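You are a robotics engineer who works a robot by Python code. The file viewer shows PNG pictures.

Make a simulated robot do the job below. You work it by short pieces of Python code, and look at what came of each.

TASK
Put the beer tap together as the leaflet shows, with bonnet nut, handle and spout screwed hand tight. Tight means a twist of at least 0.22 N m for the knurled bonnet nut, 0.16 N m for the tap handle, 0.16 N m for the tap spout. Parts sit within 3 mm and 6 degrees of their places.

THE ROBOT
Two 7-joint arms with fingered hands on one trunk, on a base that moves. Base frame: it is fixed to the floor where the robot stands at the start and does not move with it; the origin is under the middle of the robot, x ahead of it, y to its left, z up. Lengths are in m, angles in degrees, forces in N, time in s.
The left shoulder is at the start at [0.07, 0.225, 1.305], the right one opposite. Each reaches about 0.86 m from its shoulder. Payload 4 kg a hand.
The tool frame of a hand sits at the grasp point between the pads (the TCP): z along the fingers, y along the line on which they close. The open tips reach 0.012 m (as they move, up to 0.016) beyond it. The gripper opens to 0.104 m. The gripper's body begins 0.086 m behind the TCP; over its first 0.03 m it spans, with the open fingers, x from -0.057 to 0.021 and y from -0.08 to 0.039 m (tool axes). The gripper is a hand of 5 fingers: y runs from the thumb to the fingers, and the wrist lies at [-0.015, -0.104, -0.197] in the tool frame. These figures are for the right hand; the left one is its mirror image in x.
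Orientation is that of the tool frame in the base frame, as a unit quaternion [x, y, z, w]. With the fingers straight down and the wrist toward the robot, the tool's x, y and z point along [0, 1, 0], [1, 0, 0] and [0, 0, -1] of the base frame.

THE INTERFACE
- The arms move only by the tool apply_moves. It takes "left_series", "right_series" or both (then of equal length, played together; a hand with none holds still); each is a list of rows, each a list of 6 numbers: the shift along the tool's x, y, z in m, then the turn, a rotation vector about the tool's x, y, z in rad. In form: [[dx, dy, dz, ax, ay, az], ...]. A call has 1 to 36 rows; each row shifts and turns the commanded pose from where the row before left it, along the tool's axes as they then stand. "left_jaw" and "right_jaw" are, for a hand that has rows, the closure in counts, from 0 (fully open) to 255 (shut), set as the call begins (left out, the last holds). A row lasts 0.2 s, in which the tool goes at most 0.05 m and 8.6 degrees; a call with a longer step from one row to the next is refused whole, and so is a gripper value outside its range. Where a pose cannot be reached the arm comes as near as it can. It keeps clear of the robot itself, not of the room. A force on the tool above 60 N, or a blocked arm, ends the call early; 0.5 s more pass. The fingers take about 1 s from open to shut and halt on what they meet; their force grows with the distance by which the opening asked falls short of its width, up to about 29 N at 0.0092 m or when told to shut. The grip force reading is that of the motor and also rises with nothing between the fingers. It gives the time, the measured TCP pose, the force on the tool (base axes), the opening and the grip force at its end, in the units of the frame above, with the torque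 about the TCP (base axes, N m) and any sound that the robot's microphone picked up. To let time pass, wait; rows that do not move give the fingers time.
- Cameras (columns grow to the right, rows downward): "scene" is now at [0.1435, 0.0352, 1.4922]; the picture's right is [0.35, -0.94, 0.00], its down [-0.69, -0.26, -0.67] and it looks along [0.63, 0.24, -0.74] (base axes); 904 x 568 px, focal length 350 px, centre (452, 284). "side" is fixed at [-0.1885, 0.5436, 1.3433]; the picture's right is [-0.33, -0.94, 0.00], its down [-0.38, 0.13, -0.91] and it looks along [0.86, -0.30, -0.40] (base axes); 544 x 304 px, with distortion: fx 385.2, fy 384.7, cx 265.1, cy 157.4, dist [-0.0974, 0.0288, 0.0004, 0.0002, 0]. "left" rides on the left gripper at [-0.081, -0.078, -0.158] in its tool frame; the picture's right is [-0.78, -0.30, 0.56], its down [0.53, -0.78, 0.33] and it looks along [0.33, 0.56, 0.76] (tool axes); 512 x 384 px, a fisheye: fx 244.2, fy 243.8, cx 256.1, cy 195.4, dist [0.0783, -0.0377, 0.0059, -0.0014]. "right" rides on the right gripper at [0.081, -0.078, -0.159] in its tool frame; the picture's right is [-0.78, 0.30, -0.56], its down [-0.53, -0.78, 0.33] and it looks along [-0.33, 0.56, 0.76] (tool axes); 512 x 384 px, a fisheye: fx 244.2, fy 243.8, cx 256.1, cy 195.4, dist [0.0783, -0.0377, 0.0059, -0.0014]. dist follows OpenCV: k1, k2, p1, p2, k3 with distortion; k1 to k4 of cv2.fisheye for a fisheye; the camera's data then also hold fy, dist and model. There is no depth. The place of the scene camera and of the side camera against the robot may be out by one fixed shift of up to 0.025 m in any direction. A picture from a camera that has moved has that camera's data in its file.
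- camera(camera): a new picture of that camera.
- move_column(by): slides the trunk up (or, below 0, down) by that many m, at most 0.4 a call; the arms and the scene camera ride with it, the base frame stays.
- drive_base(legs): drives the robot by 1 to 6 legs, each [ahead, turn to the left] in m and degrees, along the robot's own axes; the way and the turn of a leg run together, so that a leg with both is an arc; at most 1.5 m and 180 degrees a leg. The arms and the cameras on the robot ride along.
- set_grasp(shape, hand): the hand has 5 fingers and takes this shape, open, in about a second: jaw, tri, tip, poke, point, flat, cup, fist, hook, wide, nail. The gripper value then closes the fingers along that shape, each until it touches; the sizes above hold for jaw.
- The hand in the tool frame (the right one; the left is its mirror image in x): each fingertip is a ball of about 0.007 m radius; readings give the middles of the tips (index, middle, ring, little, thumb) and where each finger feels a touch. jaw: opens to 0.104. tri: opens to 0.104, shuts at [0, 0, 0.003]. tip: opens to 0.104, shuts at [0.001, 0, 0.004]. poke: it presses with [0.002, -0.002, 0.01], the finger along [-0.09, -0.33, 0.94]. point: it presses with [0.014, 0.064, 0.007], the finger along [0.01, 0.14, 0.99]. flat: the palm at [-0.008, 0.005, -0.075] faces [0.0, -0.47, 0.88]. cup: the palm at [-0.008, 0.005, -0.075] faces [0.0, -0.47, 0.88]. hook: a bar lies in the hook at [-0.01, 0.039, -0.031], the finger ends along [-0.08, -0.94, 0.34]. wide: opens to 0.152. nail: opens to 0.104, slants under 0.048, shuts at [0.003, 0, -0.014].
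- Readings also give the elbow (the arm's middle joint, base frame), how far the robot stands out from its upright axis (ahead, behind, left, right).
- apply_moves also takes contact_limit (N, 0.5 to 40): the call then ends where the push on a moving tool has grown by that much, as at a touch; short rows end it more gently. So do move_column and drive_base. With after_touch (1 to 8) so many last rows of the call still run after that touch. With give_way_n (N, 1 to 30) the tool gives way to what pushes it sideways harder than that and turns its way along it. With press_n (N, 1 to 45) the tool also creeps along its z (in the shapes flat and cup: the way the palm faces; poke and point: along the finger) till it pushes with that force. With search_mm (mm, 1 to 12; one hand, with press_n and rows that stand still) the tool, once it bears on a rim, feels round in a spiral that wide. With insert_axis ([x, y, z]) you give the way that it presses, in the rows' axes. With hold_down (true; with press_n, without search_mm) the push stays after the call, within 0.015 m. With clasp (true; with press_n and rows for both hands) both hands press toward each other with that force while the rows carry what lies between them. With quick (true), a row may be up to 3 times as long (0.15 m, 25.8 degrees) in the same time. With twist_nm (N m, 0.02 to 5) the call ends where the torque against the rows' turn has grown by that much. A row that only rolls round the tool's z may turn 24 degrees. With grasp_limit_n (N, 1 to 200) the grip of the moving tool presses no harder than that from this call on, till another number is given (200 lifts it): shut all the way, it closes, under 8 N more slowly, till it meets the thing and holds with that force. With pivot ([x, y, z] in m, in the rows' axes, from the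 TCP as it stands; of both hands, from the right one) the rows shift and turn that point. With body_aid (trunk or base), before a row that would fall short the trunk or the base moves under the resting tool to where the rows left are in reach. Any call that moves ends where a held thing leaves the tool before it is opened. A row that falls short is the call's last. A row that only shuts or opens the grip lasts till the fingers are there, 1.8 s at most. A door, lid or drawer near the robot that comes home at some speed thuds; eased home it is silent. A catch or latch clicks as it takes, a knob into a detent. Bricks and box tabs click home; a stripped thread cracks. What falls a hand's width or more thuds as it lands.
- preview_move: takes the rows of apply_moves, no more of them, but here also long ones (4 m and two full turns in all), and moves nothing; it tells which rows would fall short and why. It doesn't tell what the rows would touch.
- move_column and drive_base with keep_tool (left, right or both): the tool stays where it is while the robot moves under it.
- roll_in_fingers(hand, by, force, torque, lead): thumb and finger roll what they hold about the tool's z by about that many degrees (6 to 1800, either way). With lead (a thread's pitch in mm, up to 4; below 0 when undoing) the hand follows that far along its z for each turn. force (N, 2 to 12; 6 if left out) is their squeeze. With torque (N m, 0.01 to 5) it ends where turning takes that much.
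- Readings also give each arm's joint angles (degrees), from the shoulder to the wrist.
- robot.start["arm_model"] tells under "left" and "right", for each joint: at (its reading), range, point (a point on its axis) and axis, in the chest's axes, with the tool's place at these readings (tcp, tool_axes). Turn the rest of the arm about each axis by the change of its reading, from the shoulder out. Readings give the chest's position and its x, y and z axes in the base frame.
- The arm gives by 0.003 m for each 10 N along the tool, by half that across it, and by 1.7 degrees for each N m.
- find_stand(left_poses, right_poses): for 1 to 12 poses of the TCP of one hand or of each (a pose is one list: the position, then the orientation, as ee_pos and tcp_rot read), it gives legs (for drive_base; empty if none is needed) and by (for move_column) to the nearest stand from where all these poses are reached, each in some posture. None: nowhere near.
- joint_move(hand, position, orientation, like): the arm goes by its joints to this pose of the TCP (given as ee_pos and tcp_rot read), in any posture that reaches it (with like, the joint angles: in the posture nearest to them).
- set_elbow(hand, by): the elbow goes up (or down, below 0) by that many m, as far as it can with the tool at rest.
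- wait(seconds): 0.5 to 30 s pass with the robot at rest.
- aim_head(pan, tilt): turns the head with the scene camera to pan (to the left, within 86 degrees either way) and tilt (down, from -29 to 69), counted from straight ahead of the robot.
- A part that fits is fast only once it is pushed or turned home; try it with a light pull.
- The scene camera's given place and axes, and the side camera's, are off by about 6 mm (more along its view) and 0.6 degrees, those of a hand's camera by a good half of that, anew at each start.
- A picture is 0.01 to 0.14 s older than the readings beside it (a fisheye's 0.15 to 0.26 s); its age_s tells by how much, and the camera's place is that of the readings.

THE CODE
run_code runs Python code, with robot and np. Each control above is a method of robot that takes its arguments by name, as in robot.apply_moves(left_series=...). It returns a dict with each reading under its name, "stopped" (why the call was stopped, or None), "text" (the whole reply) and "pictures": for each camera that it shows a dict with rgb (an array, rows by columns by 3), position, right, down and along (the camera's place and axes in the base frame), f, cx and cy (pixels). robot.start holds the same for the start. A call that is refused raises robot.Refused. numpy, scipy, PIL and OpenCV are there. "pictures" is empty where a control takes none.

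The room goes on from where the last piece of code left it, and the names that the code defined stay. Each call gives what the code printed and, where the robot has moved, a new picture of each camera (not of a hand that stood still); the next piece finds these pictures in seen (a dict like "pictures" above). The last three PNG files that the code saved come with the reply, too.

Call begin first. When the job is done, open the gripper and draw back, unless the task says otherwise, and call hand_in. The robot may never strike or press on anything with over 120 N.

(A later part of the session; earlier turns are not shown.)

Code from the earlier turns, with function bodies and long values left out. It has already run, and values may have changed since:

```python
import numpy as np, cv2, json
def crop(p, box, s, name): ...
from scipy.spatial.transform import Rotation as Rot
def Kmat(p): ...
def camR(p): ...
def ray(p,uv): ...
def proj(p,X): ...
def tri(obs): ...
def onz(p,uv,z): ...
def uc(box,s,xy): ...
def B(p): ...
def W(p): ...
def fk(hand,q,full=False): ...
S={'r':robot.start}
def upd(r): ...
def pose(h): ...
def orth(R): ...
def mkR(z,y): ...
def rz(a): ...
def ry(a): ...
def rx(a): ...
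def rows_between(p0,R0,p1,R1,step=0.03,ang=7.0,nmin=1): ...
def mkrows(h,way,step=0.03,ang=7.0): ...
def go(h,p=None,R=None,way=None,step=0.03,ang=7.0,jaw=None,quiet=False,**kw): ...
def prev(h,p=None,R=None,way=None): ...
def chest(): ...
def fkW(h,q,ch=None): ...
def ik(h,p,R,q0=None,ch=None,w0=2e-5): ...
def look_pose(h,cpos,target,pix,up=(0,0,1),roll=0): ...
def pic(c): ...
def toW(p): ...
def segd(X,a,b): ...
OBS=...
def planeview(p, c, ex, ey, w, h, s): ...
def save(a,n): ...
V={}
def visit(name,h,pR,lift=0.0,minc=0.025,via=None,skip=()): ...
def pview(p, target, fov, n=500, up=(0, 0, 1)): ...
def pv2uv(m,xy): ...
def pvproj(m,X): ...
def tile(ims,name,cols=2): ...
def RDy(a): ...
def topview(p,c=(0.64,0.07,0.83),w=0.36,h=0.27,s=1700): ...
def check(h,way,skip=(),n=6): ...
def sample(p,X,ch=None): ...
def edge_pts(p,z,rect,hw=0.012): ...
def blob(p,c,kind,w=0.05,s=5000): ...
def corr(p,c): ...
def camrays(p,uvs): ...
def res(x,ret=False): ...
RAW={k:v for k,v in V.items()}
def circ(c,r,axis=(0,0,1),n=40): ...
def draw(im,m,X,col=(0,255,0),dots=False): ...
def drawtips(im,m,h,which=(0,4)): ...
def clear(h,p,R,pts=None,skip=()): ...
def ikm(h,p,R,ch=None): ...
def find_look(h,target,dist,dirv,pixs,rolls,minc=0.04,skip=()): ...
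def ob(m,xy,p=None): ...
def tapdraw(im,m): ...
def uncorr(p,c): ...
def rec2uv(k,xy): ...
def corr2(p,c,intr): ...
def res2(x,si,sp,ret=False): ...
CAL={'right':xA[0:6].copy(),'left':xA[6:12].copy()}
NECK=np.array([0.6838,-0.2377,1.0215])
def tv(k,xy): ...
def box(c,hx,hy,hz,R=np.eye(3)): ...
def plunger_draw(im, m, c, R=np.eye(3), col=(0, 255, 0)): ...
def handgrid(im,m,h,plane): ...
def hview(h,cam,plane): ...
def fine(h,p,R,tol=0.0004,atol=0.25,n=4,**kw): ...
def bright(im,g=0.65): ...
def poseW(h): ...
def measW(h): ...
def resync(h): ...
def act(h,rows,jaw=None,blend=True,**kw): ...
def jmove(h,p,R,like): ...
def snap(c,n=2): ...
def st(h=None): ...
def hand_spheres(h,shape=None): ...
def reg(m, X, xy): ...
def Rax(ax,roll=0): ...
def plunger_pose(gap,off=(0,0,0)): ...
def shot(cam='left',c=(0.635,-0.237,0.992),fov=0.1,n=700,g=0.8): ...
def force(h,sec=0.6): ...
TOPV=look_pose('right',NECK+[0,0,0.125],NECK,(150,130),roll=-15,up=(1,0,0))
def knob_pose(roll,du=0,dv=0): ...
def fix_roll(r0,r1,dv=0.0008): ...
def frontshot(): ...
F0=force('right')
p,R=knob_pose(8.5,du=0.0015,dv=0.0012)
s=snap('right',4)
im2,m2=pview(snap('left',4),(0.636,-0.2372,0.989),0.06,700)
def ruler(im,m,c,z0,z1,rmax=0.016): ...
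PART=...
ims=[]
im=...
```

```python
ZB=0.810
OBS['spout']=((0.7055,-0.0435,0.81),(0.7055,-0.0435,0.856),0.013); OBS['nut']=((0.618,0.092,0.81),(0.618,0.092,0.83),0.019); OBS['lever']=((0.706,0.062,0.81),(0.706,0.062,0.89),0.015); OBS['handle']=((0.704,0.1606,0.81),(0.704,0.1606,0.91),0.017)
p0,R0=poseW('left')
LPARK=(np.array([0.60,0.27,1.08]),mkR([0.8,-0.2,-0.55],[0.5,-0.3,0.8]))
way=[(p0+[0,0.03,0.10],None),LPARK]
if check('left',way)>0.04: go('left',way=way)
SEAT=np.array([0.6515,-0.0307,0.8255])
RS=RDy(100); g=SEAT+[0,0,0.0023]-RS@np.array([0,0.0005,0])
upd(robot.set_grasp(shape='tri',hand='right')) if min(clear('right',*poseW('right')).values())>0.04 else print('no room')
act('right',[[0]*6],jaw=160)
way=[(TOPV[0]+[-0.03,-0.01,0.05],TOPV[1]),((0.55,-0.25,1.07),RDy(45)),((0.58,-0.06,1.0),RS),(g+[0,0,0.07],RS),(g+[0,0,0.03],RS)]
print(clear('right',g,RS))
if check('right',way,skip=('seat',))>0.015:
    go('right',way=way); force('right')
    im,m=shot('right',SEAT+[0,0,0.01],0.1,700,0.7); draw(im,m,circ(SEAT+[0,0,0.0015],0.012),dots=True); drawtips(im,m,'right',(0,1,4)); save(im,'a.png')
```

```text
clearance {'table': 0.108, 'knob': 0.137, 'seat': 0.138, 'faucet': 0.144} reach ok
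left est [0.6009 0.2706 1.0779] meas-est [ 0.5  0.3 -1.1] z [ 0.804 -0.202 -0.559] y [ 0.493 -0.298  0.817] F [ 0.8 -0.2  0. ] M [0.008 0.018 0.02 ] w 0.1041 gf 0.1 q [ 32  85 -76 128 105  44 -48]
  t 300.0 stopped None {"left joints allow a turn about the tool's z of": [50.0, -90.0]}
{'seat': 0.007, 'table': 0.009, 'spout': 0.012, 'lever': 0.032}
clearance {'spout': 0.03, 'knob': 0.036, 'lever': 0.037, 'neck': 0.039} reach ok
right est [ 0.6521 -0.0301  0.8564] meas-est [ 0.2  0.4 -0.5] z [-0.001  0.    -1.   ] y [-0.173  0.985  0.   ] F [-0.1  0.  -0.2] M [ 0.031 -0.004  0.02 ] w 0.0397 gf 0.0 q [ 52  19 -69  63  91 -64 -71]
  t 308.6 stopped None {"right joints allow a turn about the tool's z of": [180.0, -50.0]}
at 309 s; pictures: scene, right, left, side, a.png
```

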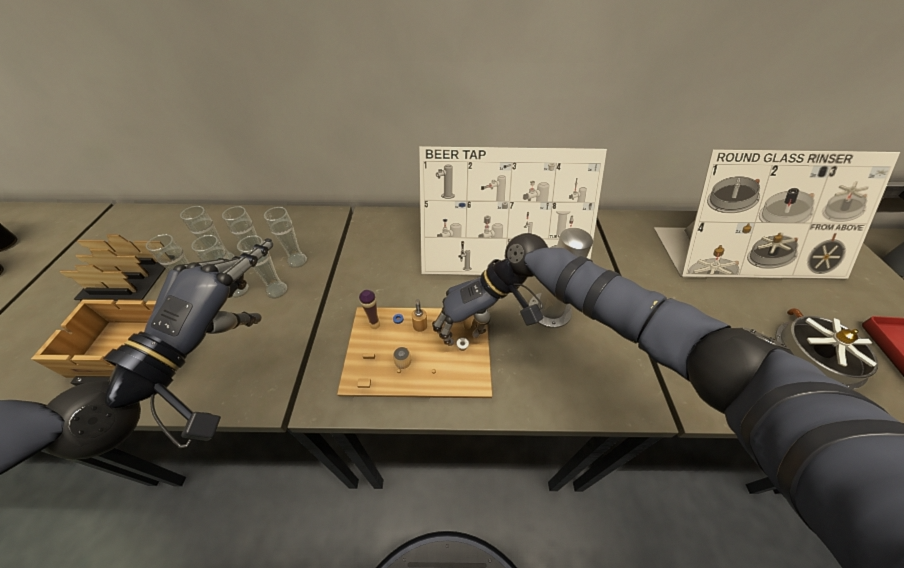

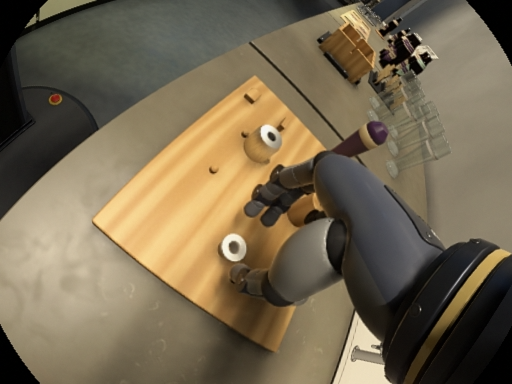

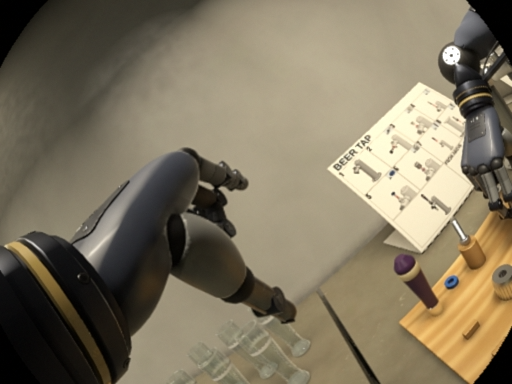

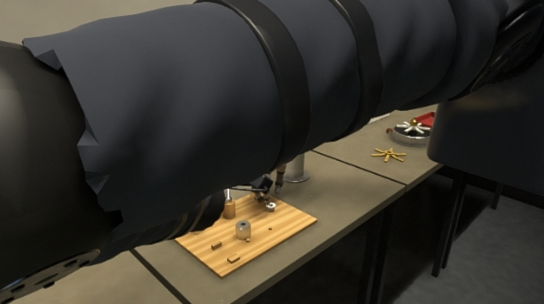

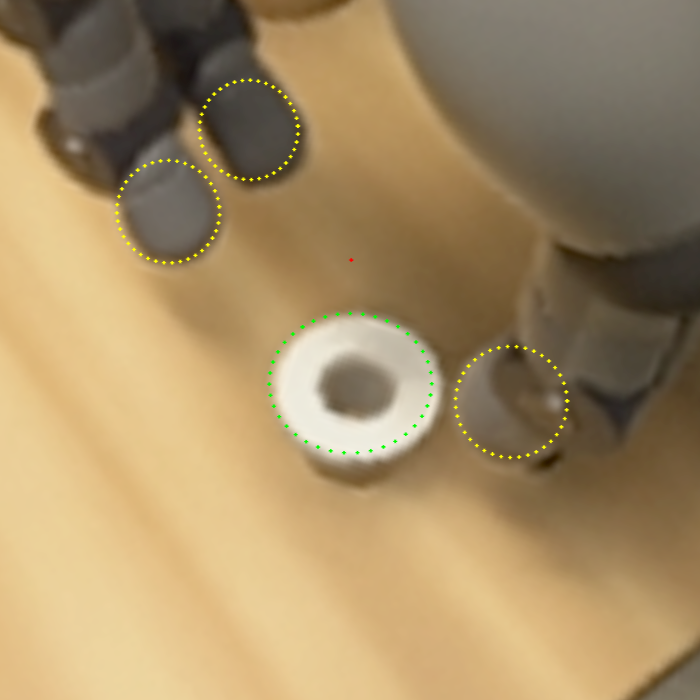

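```python
HE={}
for h in ('left','right'):
    ts=[];rs=[]
    for k,v in RAW.items():
        if v.get('hand')==h and 'tcp' in v:
            t,R=v['tcp']; ts.append(R.T@(v['position']-t)); rs.append(R.T@camR(v))
    print(h,len(ts),np.mean(ts,0),np.std(ts,0)); HE[h]=(np.mean(ts,0),Rot.from_matrix(np.array(rs)).mean().as_matrix())
def useEST(q,h):
    t,R=q['poses'][h]; q=dict(q); q['position']=t+R@HE[h][0]; q['right'],q['down'],q['along']=(R@HE[h][1]).T; return corr(q,CAL[h])
r=go('right',g,RS,step=0.004,contact_limit=3)
F0=force('right')
im,m=pview(useEST(snap('right'),'right'),SEAT,0.08,600); im=bright(im,0.7); draw(im,m,circ(SEAT+[0,0,0.0015],0.012),dots=True); drawtips(im,m,'right',(0,1,4))
act('right',[[0]*6],jaw=255,grasp_limit_n=7); print((force('right')-F0).round(2)); st('right'); print(S['r']['right_fingertips'])
im2,m=pview(useEST(snap('right'),'right'),SEAT,0.08,600); im2=bright(im2,0.7); draw(im2,m,circ(SEAT+[0,0,0.0015],0.012),dots=True); drawtips(im2,m,'right',(0,1,4))
tile([im,im2],'a.png')
```

```text
left 9 [-0.082  -0.0781 -0.1587] [0.0011 0.0009 0.0006]
right 10 [ 0.0814 -0.0783 -0.1582] [0.0005 0.0007 0.0008]
right est [ 0.652  -0.0322  0.8286] meas-est [ 0.5 -1.2  1.1] z [ 0.001 -0.001 -1.   ] y [-0.172  0.985 -0.001] F [0.  0.1 0.3] M [-0.022 -0.001 -0.02 ] w 0.0397 gf 0.1 q [ 51  17 -69  58  91 -62 -75]
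  t 311.3 stopped None {"right joints allow a turn about the tool's z of": [170.0, -40.0]}
[-0.05  0.21  0.36]
right est [ 0.652  -0.0322  0.8286] meas-est [ 0.3 -1.1  1.1] z [ 0.001 -0.001 -1.   ] y [-0.172  0.985 -0.001] F [-0.8  0.2  0.9] M [-0.036 -0.005 -0.01 ] w 0.0168 gf 6.1 q [ 51  17 -69  58  91 -62 -75]
  t 314.2 stopped None {'left_mean force': [-0.07, -0.1, 0.11], 'right_mean force': [0.08, 0.11, 0.15], 'right_touch': [[0.0059, 0.0086, 0.004], [-0.0053, 0.0124, 0.0041], None, None, [0.0005, -0.0118, 0.0038]]}
[[0.009, 0.0134, 0.0047], [-0.0083, 0.0163, 0.0031], [-0.0252, -0.0059, -0.0641], [-0.0358, -0.0075, -0.0696], [0.0004, -0.0177, 0.0036]]
at 314 s; pictures: scene, right, side, a.png
```

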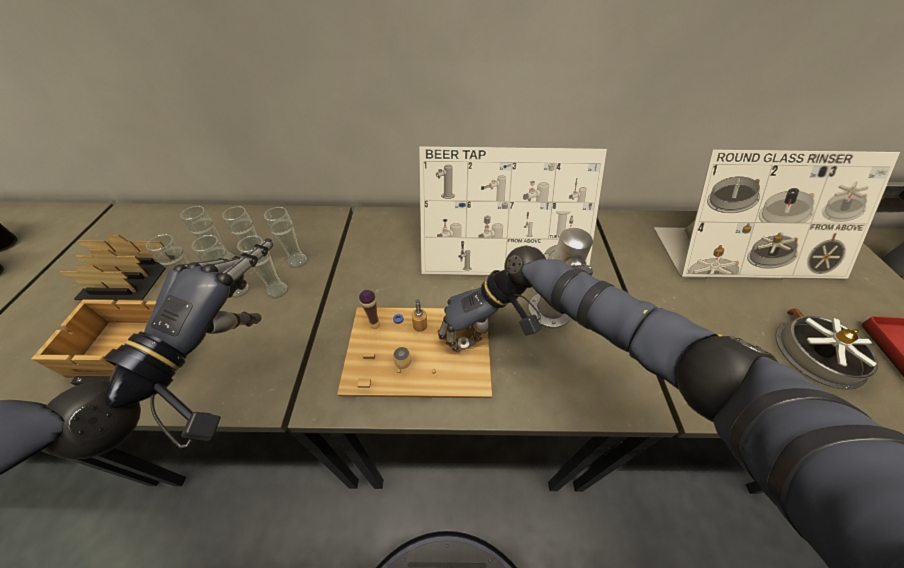

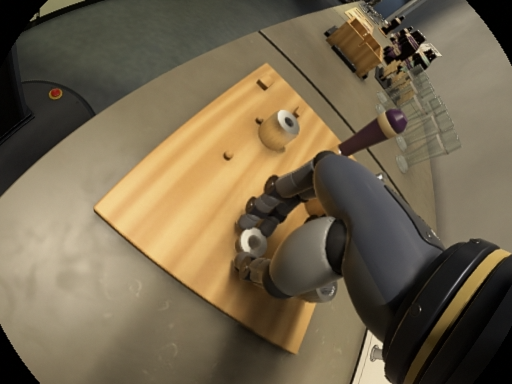

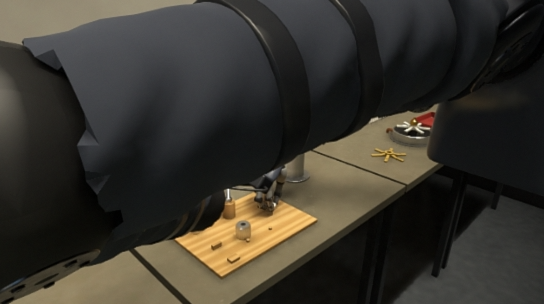

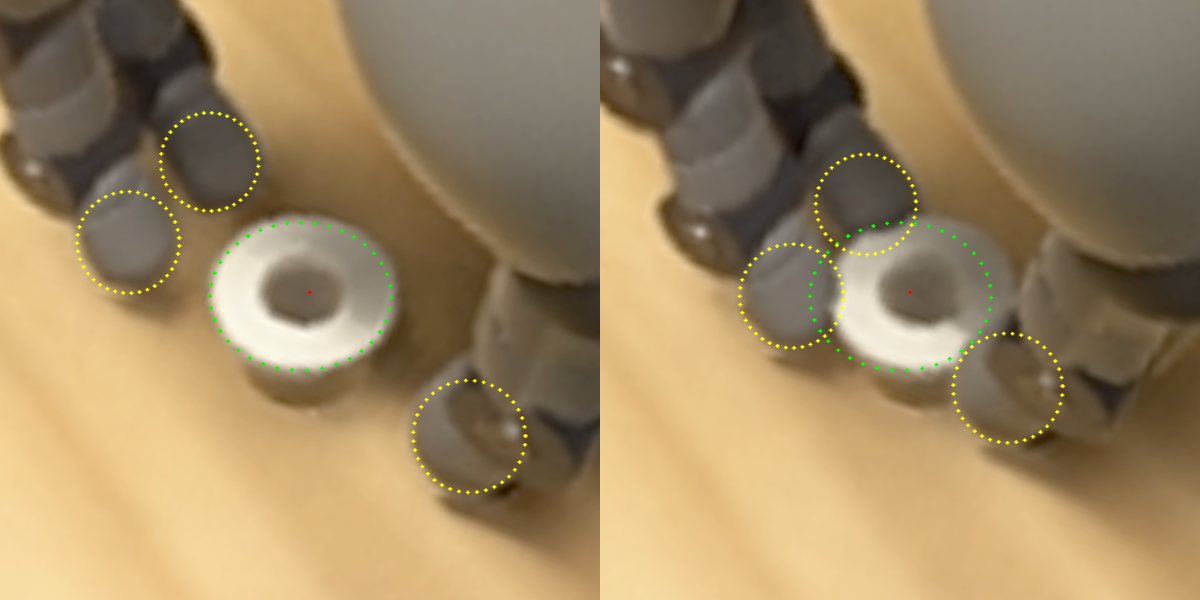

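```python
p0,R0=poseW('right')
go('right',p0+[0,0,0.03],R0,step=0.006); force('right'); w0=S['r']['right_grip_width']
assert w0>0.014
del OBS['seat']
RN=RDy(80)
hover=NECK+[0,0,0.0023+0.0155+0.012]
way=[(p0+[-0.02,0,0.22],R0),((0.66,-0.20,1.08),RN),(hover+[0,0,0.02],RN),(hover,RN)]
if check('right',way)>0.008: go('right',way=way,step=0.02)
SIDE2=look_pose('left',(0.635,-0.045,1.035),NECK+[0,0,0.005],(425,120),roll=50)
visit('o4','left',SIDE2,via=[(SIDE2[0]+[-0.05,0.10,0.03],SIDE2[1])])
def two(c=None,fov=0.08,n=700,g1=0.8,g2=0.7):
    c=NECK+[0,0,0.012] if c is None else c
    a,ma=shot('left',c,fov,n,g1); b,mb=shot('right',c,fov,n,g2); return a,ma,b,mb
a,ma,b,mb=two(); 
for im,m in ((a,ma),(b,mb)): tapdraw(im,m)
tile([a,b],'a.png')
```

```text
right est [ 0.652  -0.0321  0.8583] meas-est [ 0.1  0.2 -0.7] z [ 0.002 -0.002 -1.   ] y [-0.172  0.985 -0.002] F [ 0.1 -0.   0.6] M [-0.001  0.022 -0.01 ] w 0.0171 gf 6.6 q [ 53  19 -70  63  92 -63 -70]
  t 315.5 stopped None {'right_touch': [[0.0056, 0.0085, 0.004], [-0.0062, 0.0113, 0.0027], None, None, [-0.0006, -0.012, 0.0033]], "right joints allow a turn about the tool's z of": [180.0, -50.0]}
clearance {'neck': 0.02, 'column': 0.033, 'faucet': 0.035, 'spout': 0.042} reach ok
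right est [ 0.6836 -0.2378  1.0513] meas-est [-0.1 -0.1  0. ] z [ 0.001  0.002 -1.   ] y [0.172 0.985 0.002] F [0.6 0.8 0.3] M [0.004 0.009 0.03 ] w 0.0172 gf 7.4 q [ 62  49 -57  82 101 -76 -56]
  t 321.3 stopped None {'right_touch': [[0.0037, 0.0089, 0.0043], [-0.0078, 0.0111, 0.0029], None, None, [-0.0006, -0.0123, 0.0035]], "right joints allow a turn about the tool's z of": [210.0, -120.0]}
clearance {'other': 0.05, 'column': 0.088, 'lever': 0.108, 'handle': 0.113} reach ok
left est [ 0.7992 -0.1499  1.0787] meas-est [0. 0. 0.] z [ 0.657 -0.661 -0.361] y [-0.03  -0.502  0.864] F [-0.2 -1.1  1.1] M [ 0.004  0.009 -0.01 ] w 0.1041 gf 0.0 q [ 65  10 -93  57  60  33  -8]
  t 324.9 stopped None {'right_touch': [[0.0038, 0.0083, 0.0038], [-0.008, 0.0114, 0.0029], None, None, [-0.0002, -0.0119, 0.0032]], "left joints allow a turn about the tool's z of": [190.0, -100.0]}
at 325 s; pictures: scene, right, left, side, a.png
```

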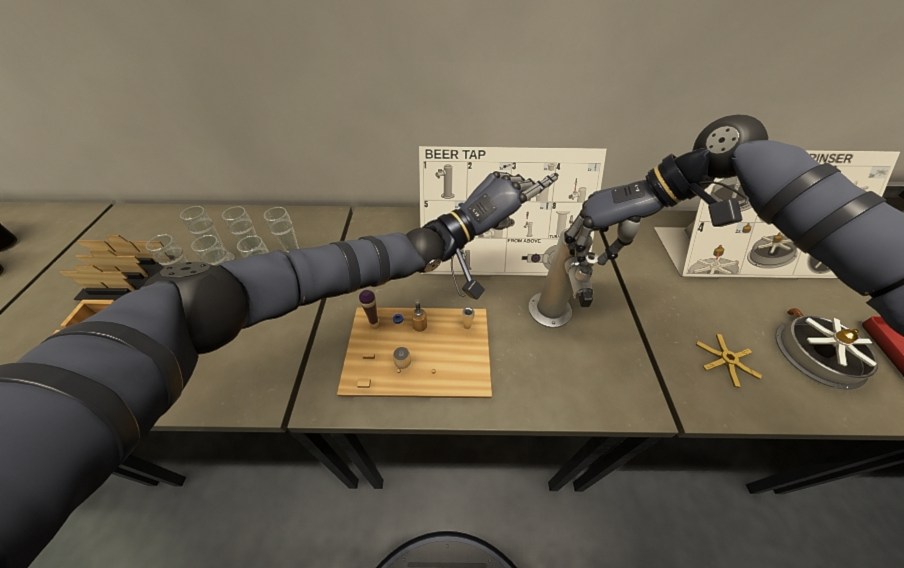

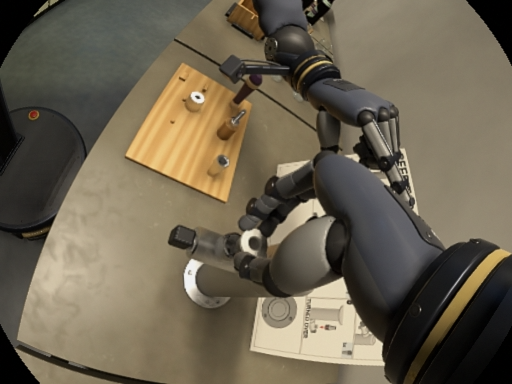

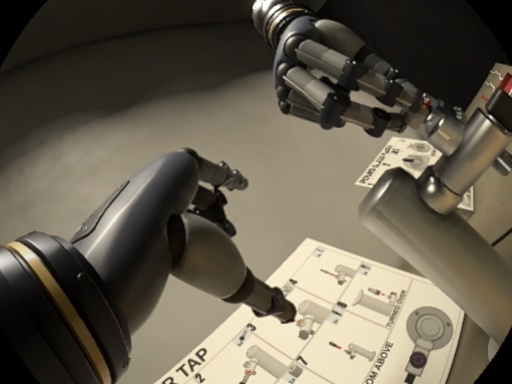

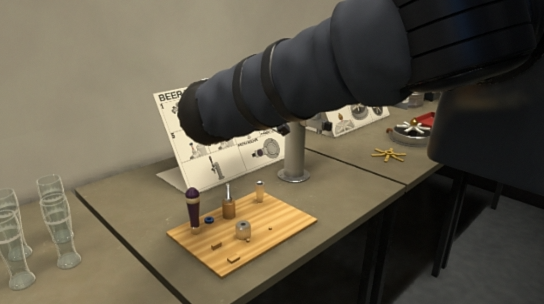

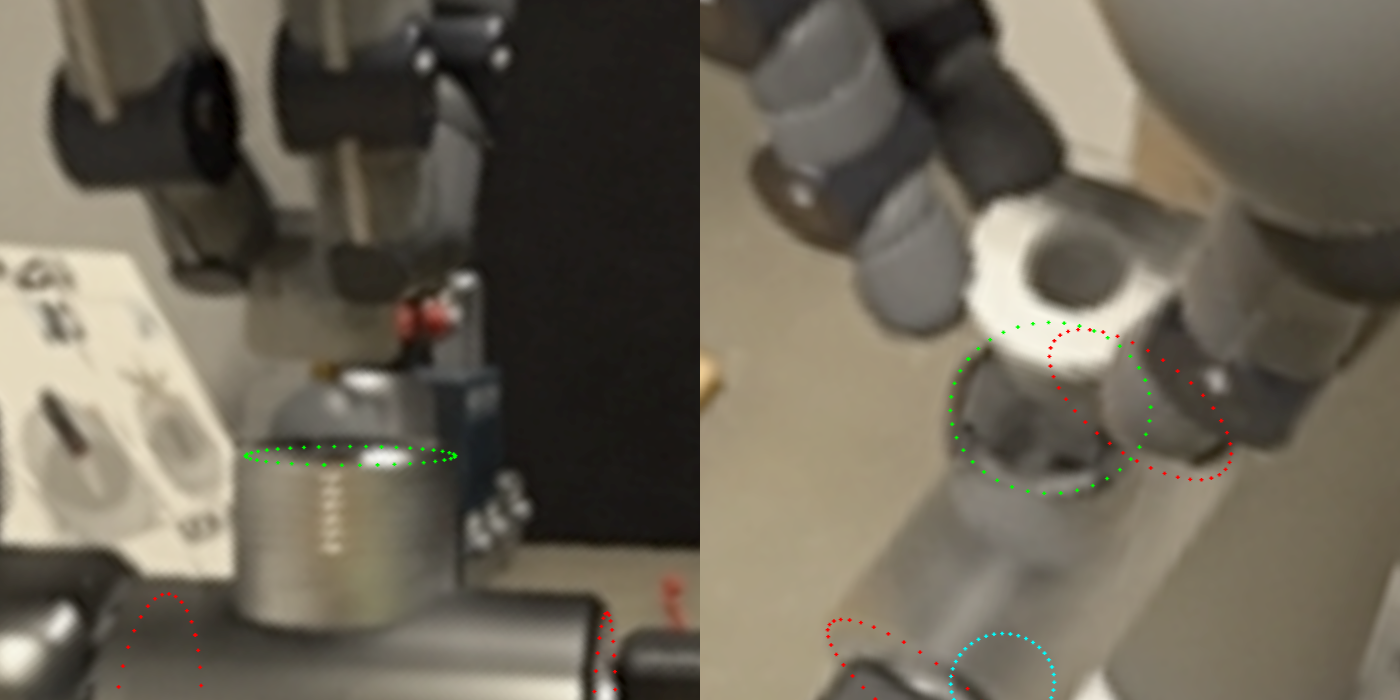

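```python
qa=reg(ma,NECK,(347,456)); qb=reg(mb,NECK,(346,409))
X,e=tri([ob(ma,(322,209),qa),ob(mb,(378,269),qb)]); print(X,e,(X-NECK)*1000)
p0,R0=poseW('right'); d=NECK-X; d[2]=-0.008
go('right',p0+d,R0,step=0.002,contact_limit=3); F0=force('right')
a,ma,b,mb=two(fov=0.07)
t,R=poseW('right'); HS=R0.T@(X-p0); c=t+R@HS
for im,m in ((a,ma),(b,mb)): draw(im,m,circ(NECK,0.012),dots=True); draw(im,m,circ(c,0.012),(255,0,0),True); draw(im,m,circ(c-[0,0,0.017],0.0087),(255,0,0),True)
tile([a,b],'a.png')
```

```text
reg shift mm [-0.3 -0.1  0.1]
reg shift mm [ 0.6 -0.2  0.3]
[ 0.6868 -0.2401  1.0495] [0.6, 0.6] [ 3.0218 -2.3546 28.0294]
right est [ 0.6805 -0.2357  1.0434] meas-est [-0.2 -0.4  0.2] z [ 0.001  0.002 -1.   ] y [0.171 0.985 0.002] F [ 0.7 -0.1 -0.1] M [ 0.009 -0.004 -0.03 ] w 0.017 gf 7.0 q [ 62  50 -59  83 101 -74 -55]
  t 326.7 stopped None {'right_touch': [[0.0053, 0.0089, 0.0041], [-0.0072, 0.0114, 0.0032], None, None, [-0.0008, -0.0112, 0.0029]], "right joints allow a turn about the tool's z of": [210.0, -120.0]}
at 327 s; pictures: scene, right, side, a.png
```

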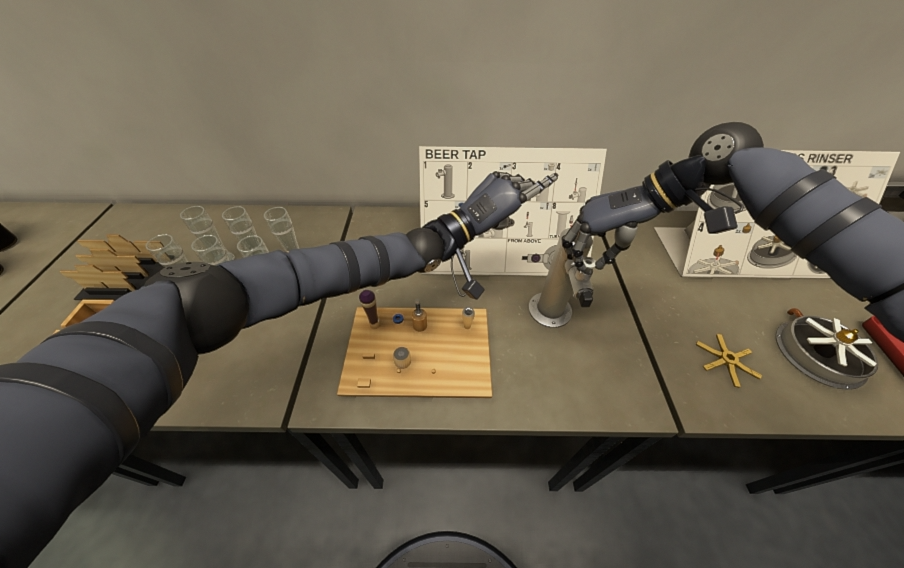

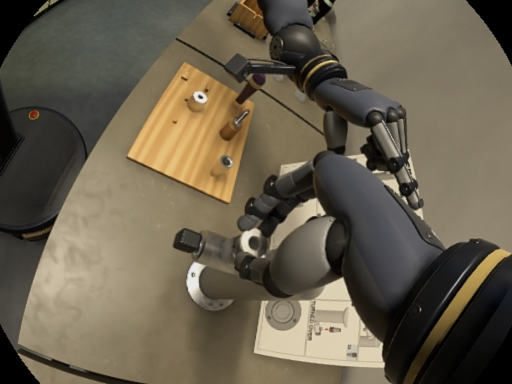

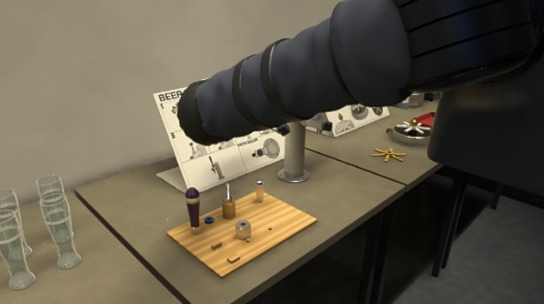

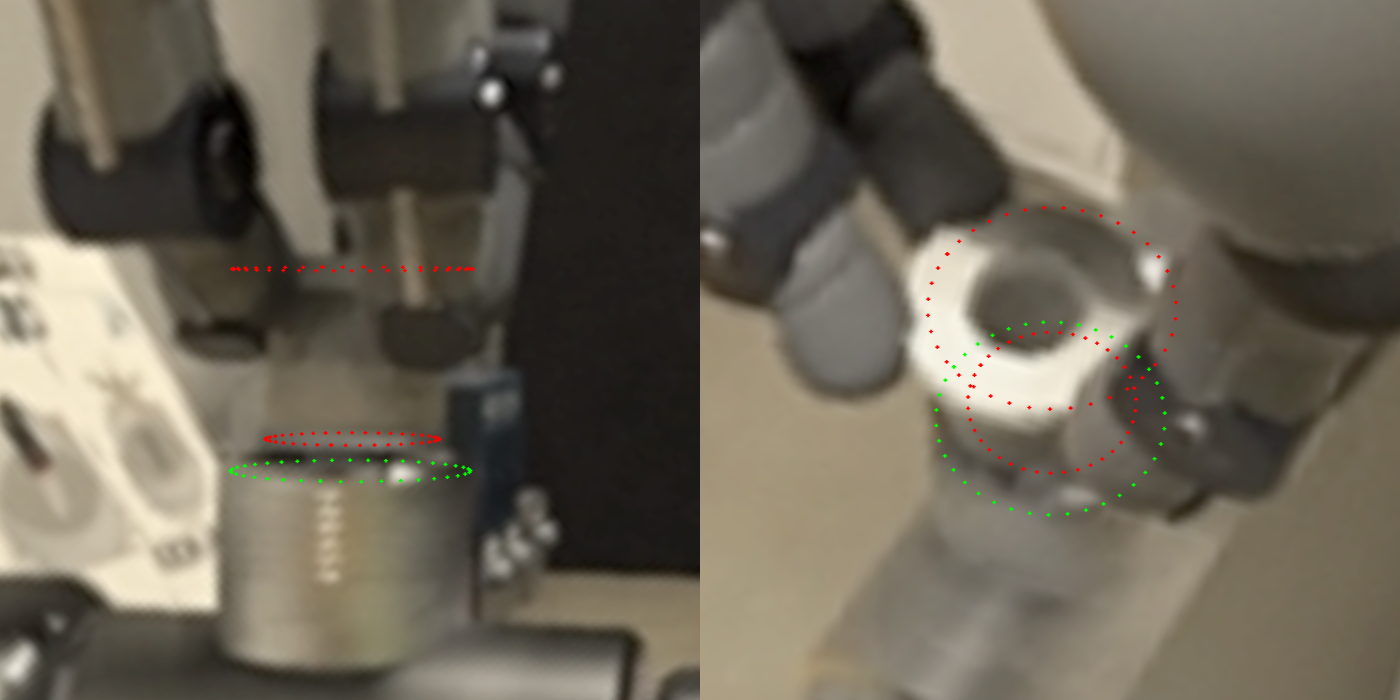

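```python
p0,R0=poseW('right'); p1=p0+[0.0009,-0.0009,0]
go('right',p1,R0,quiet=True)
for dz in (0.006,0.011,0.016,0.019):
    p=p1-[0,0,dz]; r=go('right',p,R0,step=0.001,contact_limit=3,quiet=True)
    print(dz,r['stopped'],(force('right')-F0).round(2),((measW('right')[0]-p)*1000).round(1))
    if r['stopped']: break
st('right')
a,ma,b,mb=two(NECK+[0,0,0.005],fov=0.07)
for im,m in ((a,ma),(b,mb)): draw(im,m,circ(NECK,0.012),dots=True); draw(im,m,circ(NECK+[0,0,0.003],0.012),(255,0,0),True)
tile([a,b],'a.png')
```

```text
0.006 None [-0.19 -0.72  0.15] [-0.6  0.8 -1.7]
0.011 None [-0.53 -0.64  0.64] [0.4 0.2 0.1]
0.016 None [ 0.34 -0.14  0.14] [-0.8  0.4  0.6]
0.019 stopped in row 4 (right hand): the force on the tool changed by as much as was asked; the commanded pose now lies on the row's line, as far along as the tool got [-0.22  0.04  0.88] [-0.8  1.2  2.1]
right est [ 0.6806 -0.2353  1.0266] meas-est [-0.  -0.1 -0.1] z [ 0.001  0.004 -1.   ] y [0.171 0.985 0.004] F [-0.6 -0.5  1.5] M [ 0.005 -0.013  0.   ] w 0.0157 gf 7.2 q [ 61  49 -59  82 101 -73 -57]
  t 335.9 stopped None {'left_mean force': [-0.11, -0.34, -0.06], 'right_mean force': [-0.33, 0.01, 0.84], 'right_touch': [[0.0061, 0.008, 0.0057], [-0.0087, 0.0106, 0.0036], None, None, [0.0, -0.0114, 0.0034]]}
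at 336 s; pictures: scene, right, side, a.png
```

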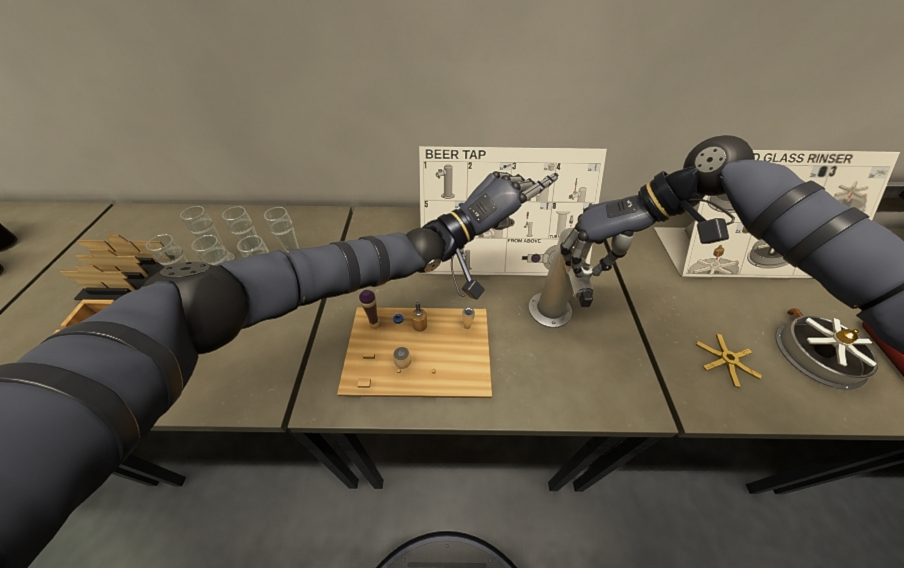

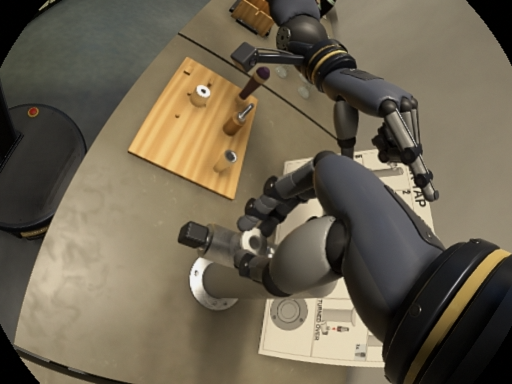

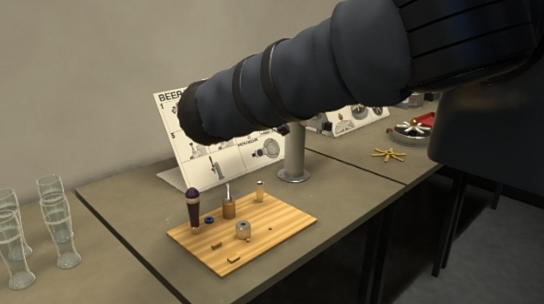

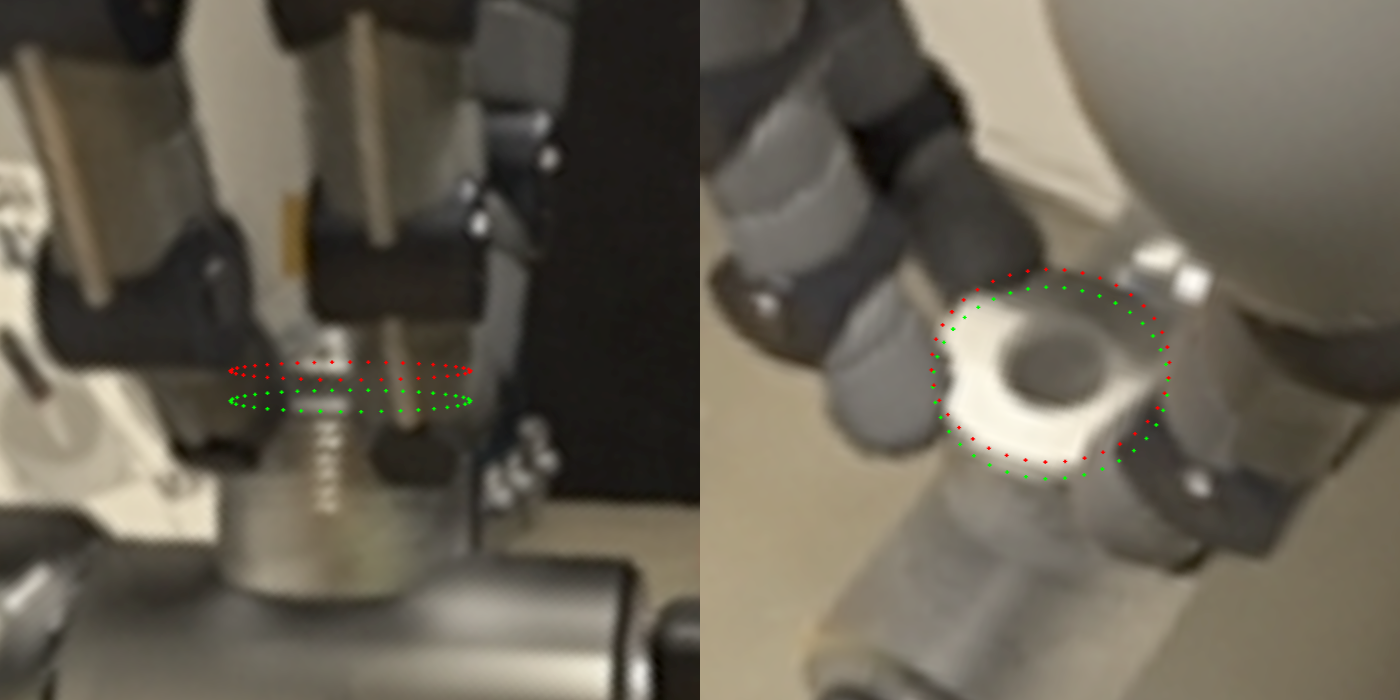

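```python
act('right',[[0]*6],jaw=165)
p0,R0=poseW('right'); go('right',p0+[0,0,0.04],R0,step=0.008); force('right')
a,ma,b,mb=two(NECK+[0,0,0.0],fov=0.06)
for im,m in ((b,mb),): draw(im,m,circ(NECK+[0,0,0.003],0.012),(255,0,0),True)
ruler(a,ma,NECK,1.005,1.035,0.016)
tile([a,b],'a.png')
```

```text
right est [ 0.681  -0.236   1.0665] meas-est [ 0.4 -0.7 -0. ] z [ 0.002  0.004 -1.   ] y [0.172 0.985 0.004] F [-0.1  0.3 -0.6] M [-0.033  0.048  0.02 ] w 0.0365 gf 0.1 q [ 64  50 -58  83 102 -77 -54]
  t 338.8 stopped None {"right joints allow a turn about the tool's z of": [210.0, -120.0]}
at 339 s; pictures: scene, right, side, a.png
```

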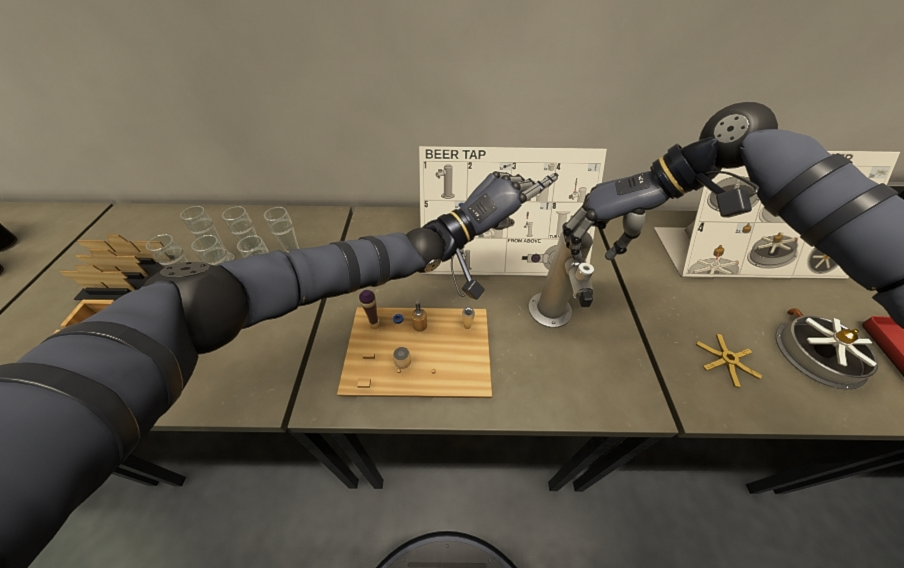

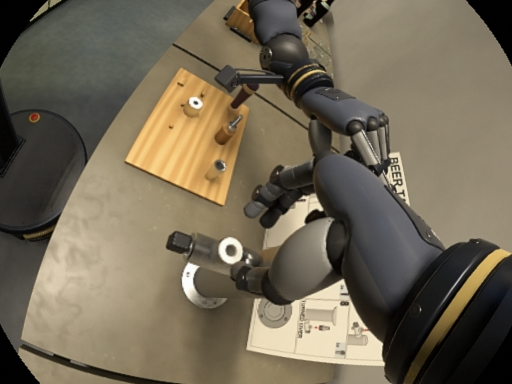

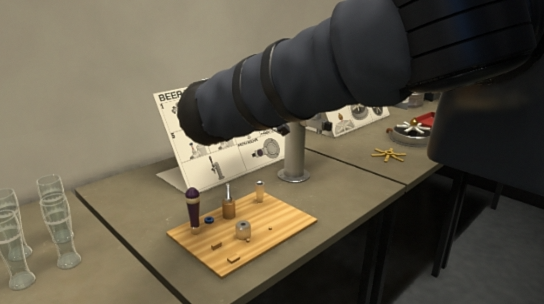

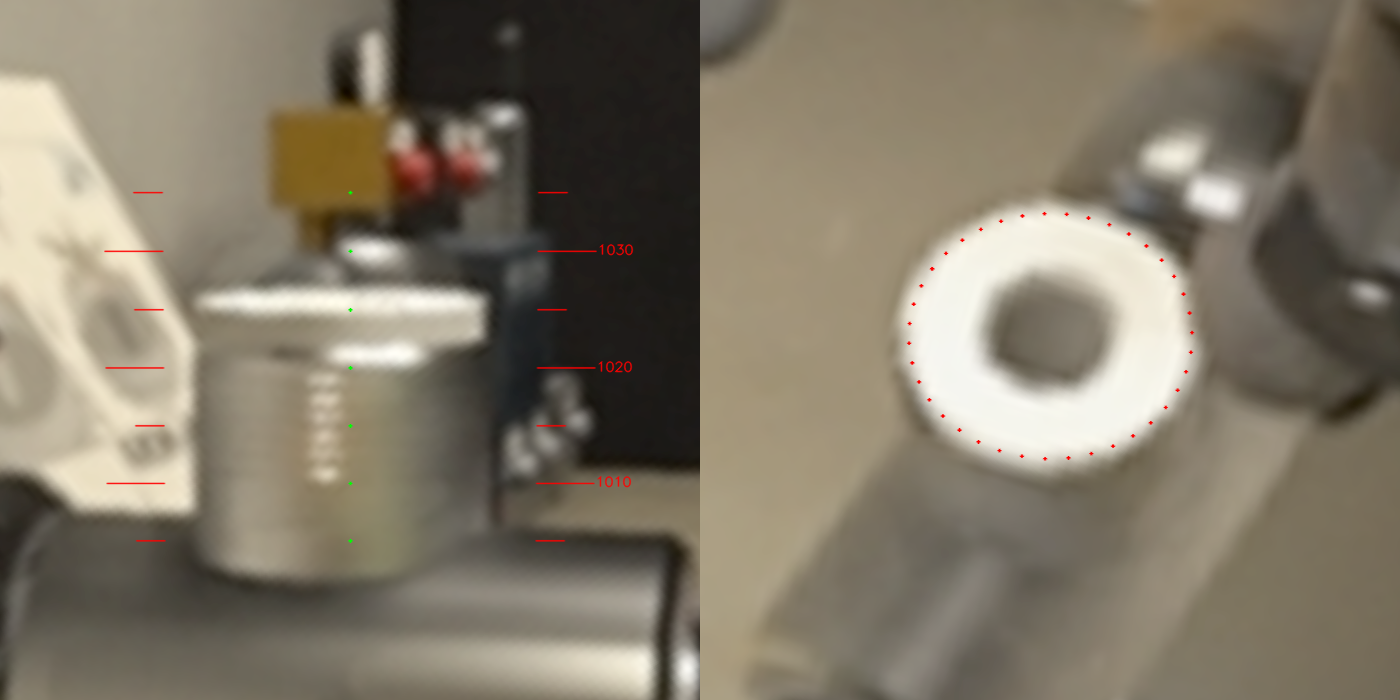

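```python
LOUT=(np.array([0.66,0.27,1.12]),rz(25)@SIDE2[1])
def left_out():
    p0,R0=poseW('left'); way=[(p0+[-0.02,0.08,0.03],None),LOUT]
    assert check('left',way)>0.03; go('left',way=way,quiet=True)
def left_in(pR):
    way=[(pR[0]+[-0.03,0.10,0.03],pR[1]),pR]
    assert check('left',way)>0.025; go('left',way=way,quiet=True); force('left')
left_out()
OBS['neck']=((0.684,-0.237,0.99),(0.684,-0.237,1.014),0.013)
p0,R0=poseW('right'); go('right',p0+[-0.02,0.03,0.03],R0,quiet=True)
upd(robot.set_grasp(shape='tip',hand='right')); act('right',[[0]*6],jaw=190)
LEV=np.array([0.7061,0.0621,0.901])
RL=RDy(70)@rx(-8)
TIPC=np.array([0.0005,-0.0015,0.0035])      # middle between the tips in the tool frame when pinching
g=LEV+[0,0,-0.010]-RL@TIPC
way=[((0.66,-0.02,1.06),RL),(g+[0,0,0.07],RL),(g+[0,0,0.028],RL)]
print(clear('right',g,RL,skip=('lever',)))
if check('right',way,skip=('lever',))>0.015:
    go('right',way=way); force('right'); print(S['r']['right_fingertips'])
    im,m=pview(useEST(snap('right'),'right'),LEV+[0,0,-0.01],0.1,700); im=bright(im,0.7); draw(im,m,circ(LEV,0.004),dots=True); draw(im,m,circ(LEV-[0,0,0.043],0.009),dots=True); drawtips(im,m,'right',(0,4)); save(im,'a.png')
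```

```text
clearance {'other': 0.053, 'column': 0.099, 'lever': 0.117, 'faucet': 0.123} reach ok
{'handle': 0.045, 'spout': 0.07, 'table': 0.074, 'nut': 0.085}
clearance {'handle': 0.051, 'neck': 0.069, 'faucet': 0.083, 'knob': 0.083} reach ok
right est [0.7072 0.0621 0.9209] meas-est [ 0.2 -0.6 -1.4] z [ 0.048  0.13  -0.99 ] y [0.338 0.931 0.138] F [-0.2  0.9  0.6] M [-0.027 -0.01  -0.01 ] w 0.0279 gf 0.1 q [ 55  14 -69  68  76 -46 -31]
  t 350.2 stopped None {"right joints allow a turn about the tool's z of": [120.0, -50.0]}
[[0.0009, 0.0202, 0.0044], [-0.0094, -0.004, -0.0468], [-0.0253, -0.0078, -0.0568], [-0.0356, -0.0076, -0.0622], [0.0, -0.0207, 0.0039]]
at 351 s; pictures: scene, right, left, side, a.png
```

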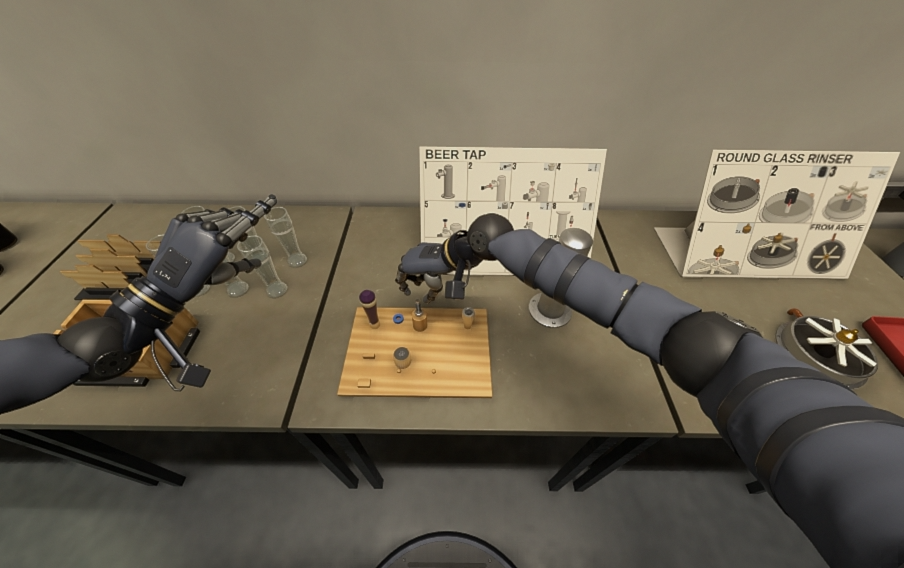

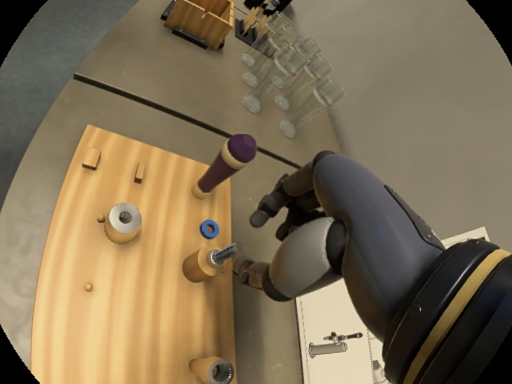

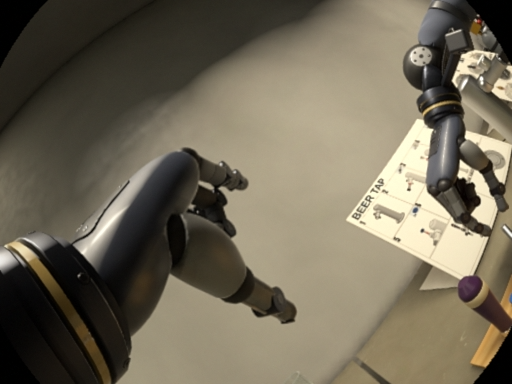

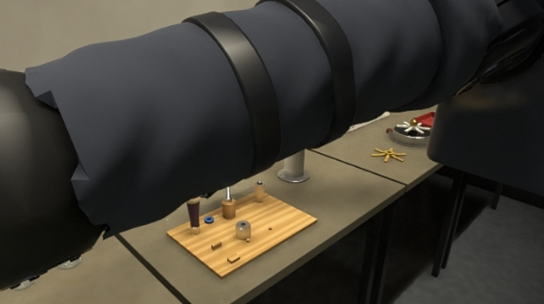

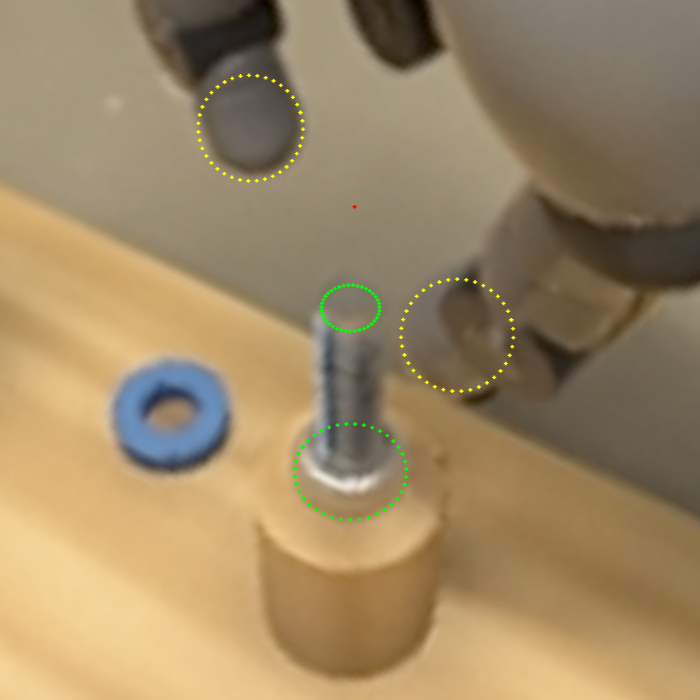

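```python
r=go('right',g,RL,step=0.004,contact_limit=3)
F0=force('right')
def lv():
    im,m=pview(useEST(snap('right'),'right'),LEV+[0,0,-0.018],0.08,600); im=bright(im,0.7); draw(im,m,circ(LEV,0.004),dots=True); draw(im,m,circ(LEV-[0,0,0.043],0.009),dots=True); drawtips(im,m,'right',(0,4)); return im
ims=[lv()]
act('right',[[0]*6],jaw=255,grasp_limit_n=10); print((force('right')-F0).round(2)); st('right'); print(S['r']['right_fingertips'])
ims.append(lv()); tile(ims,'a.png')
```

```text
right est [0.7072 0.0629 0.895 ] meas-est [0.5 0.  0.4] z [ 0.048  0.13  -0.99 ] y [0.338 0.931 0.139] F [-0.5 -1.4  0.5] M [ 0.022  0.001 -0.01 ] w 0.0279 gf 0.0 q [ 54  12 -70  64  78 -43 -34]
  t 352.5 stopped None {"right joints allow a turn about the tool's z of": [120.0, -40.0]}
[-0.17 -0.42  0.09]
right est [0.7072 0.0629 0.895 ] meas-est [ 0.6 -0.   0.3] z [ 0.048  0.13  -0.99 ] y [0.338 0.931 0.139] F [0.4 0.5 0.7] M [-0.045  0.021  0.01 ] w 0.0075 gf 6.0 q [ 54  12 -70  64  78 -43 -34]
  t 355.4 stopped None {'left_mean force': [-0.14, -0.1, -0.09], 'right_mean force': [-0.1, -0.4, 0.22], 'right_touch': [[0.0021, 0.0039, 0.0033], None, None, None, [0.0014, -0.0059, 0.0036]]}
[[0.0011, 0.0083, 0.0042], [-0.0094, -0.0022, -0.0566], [-0.0243, -0.0058, -0.0645], [-0.036, -0.0076, -0.0697], [-0.0004, -0.0112, 0.0025]]
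at 355 s; pictures: scene, right, side, a.png
```

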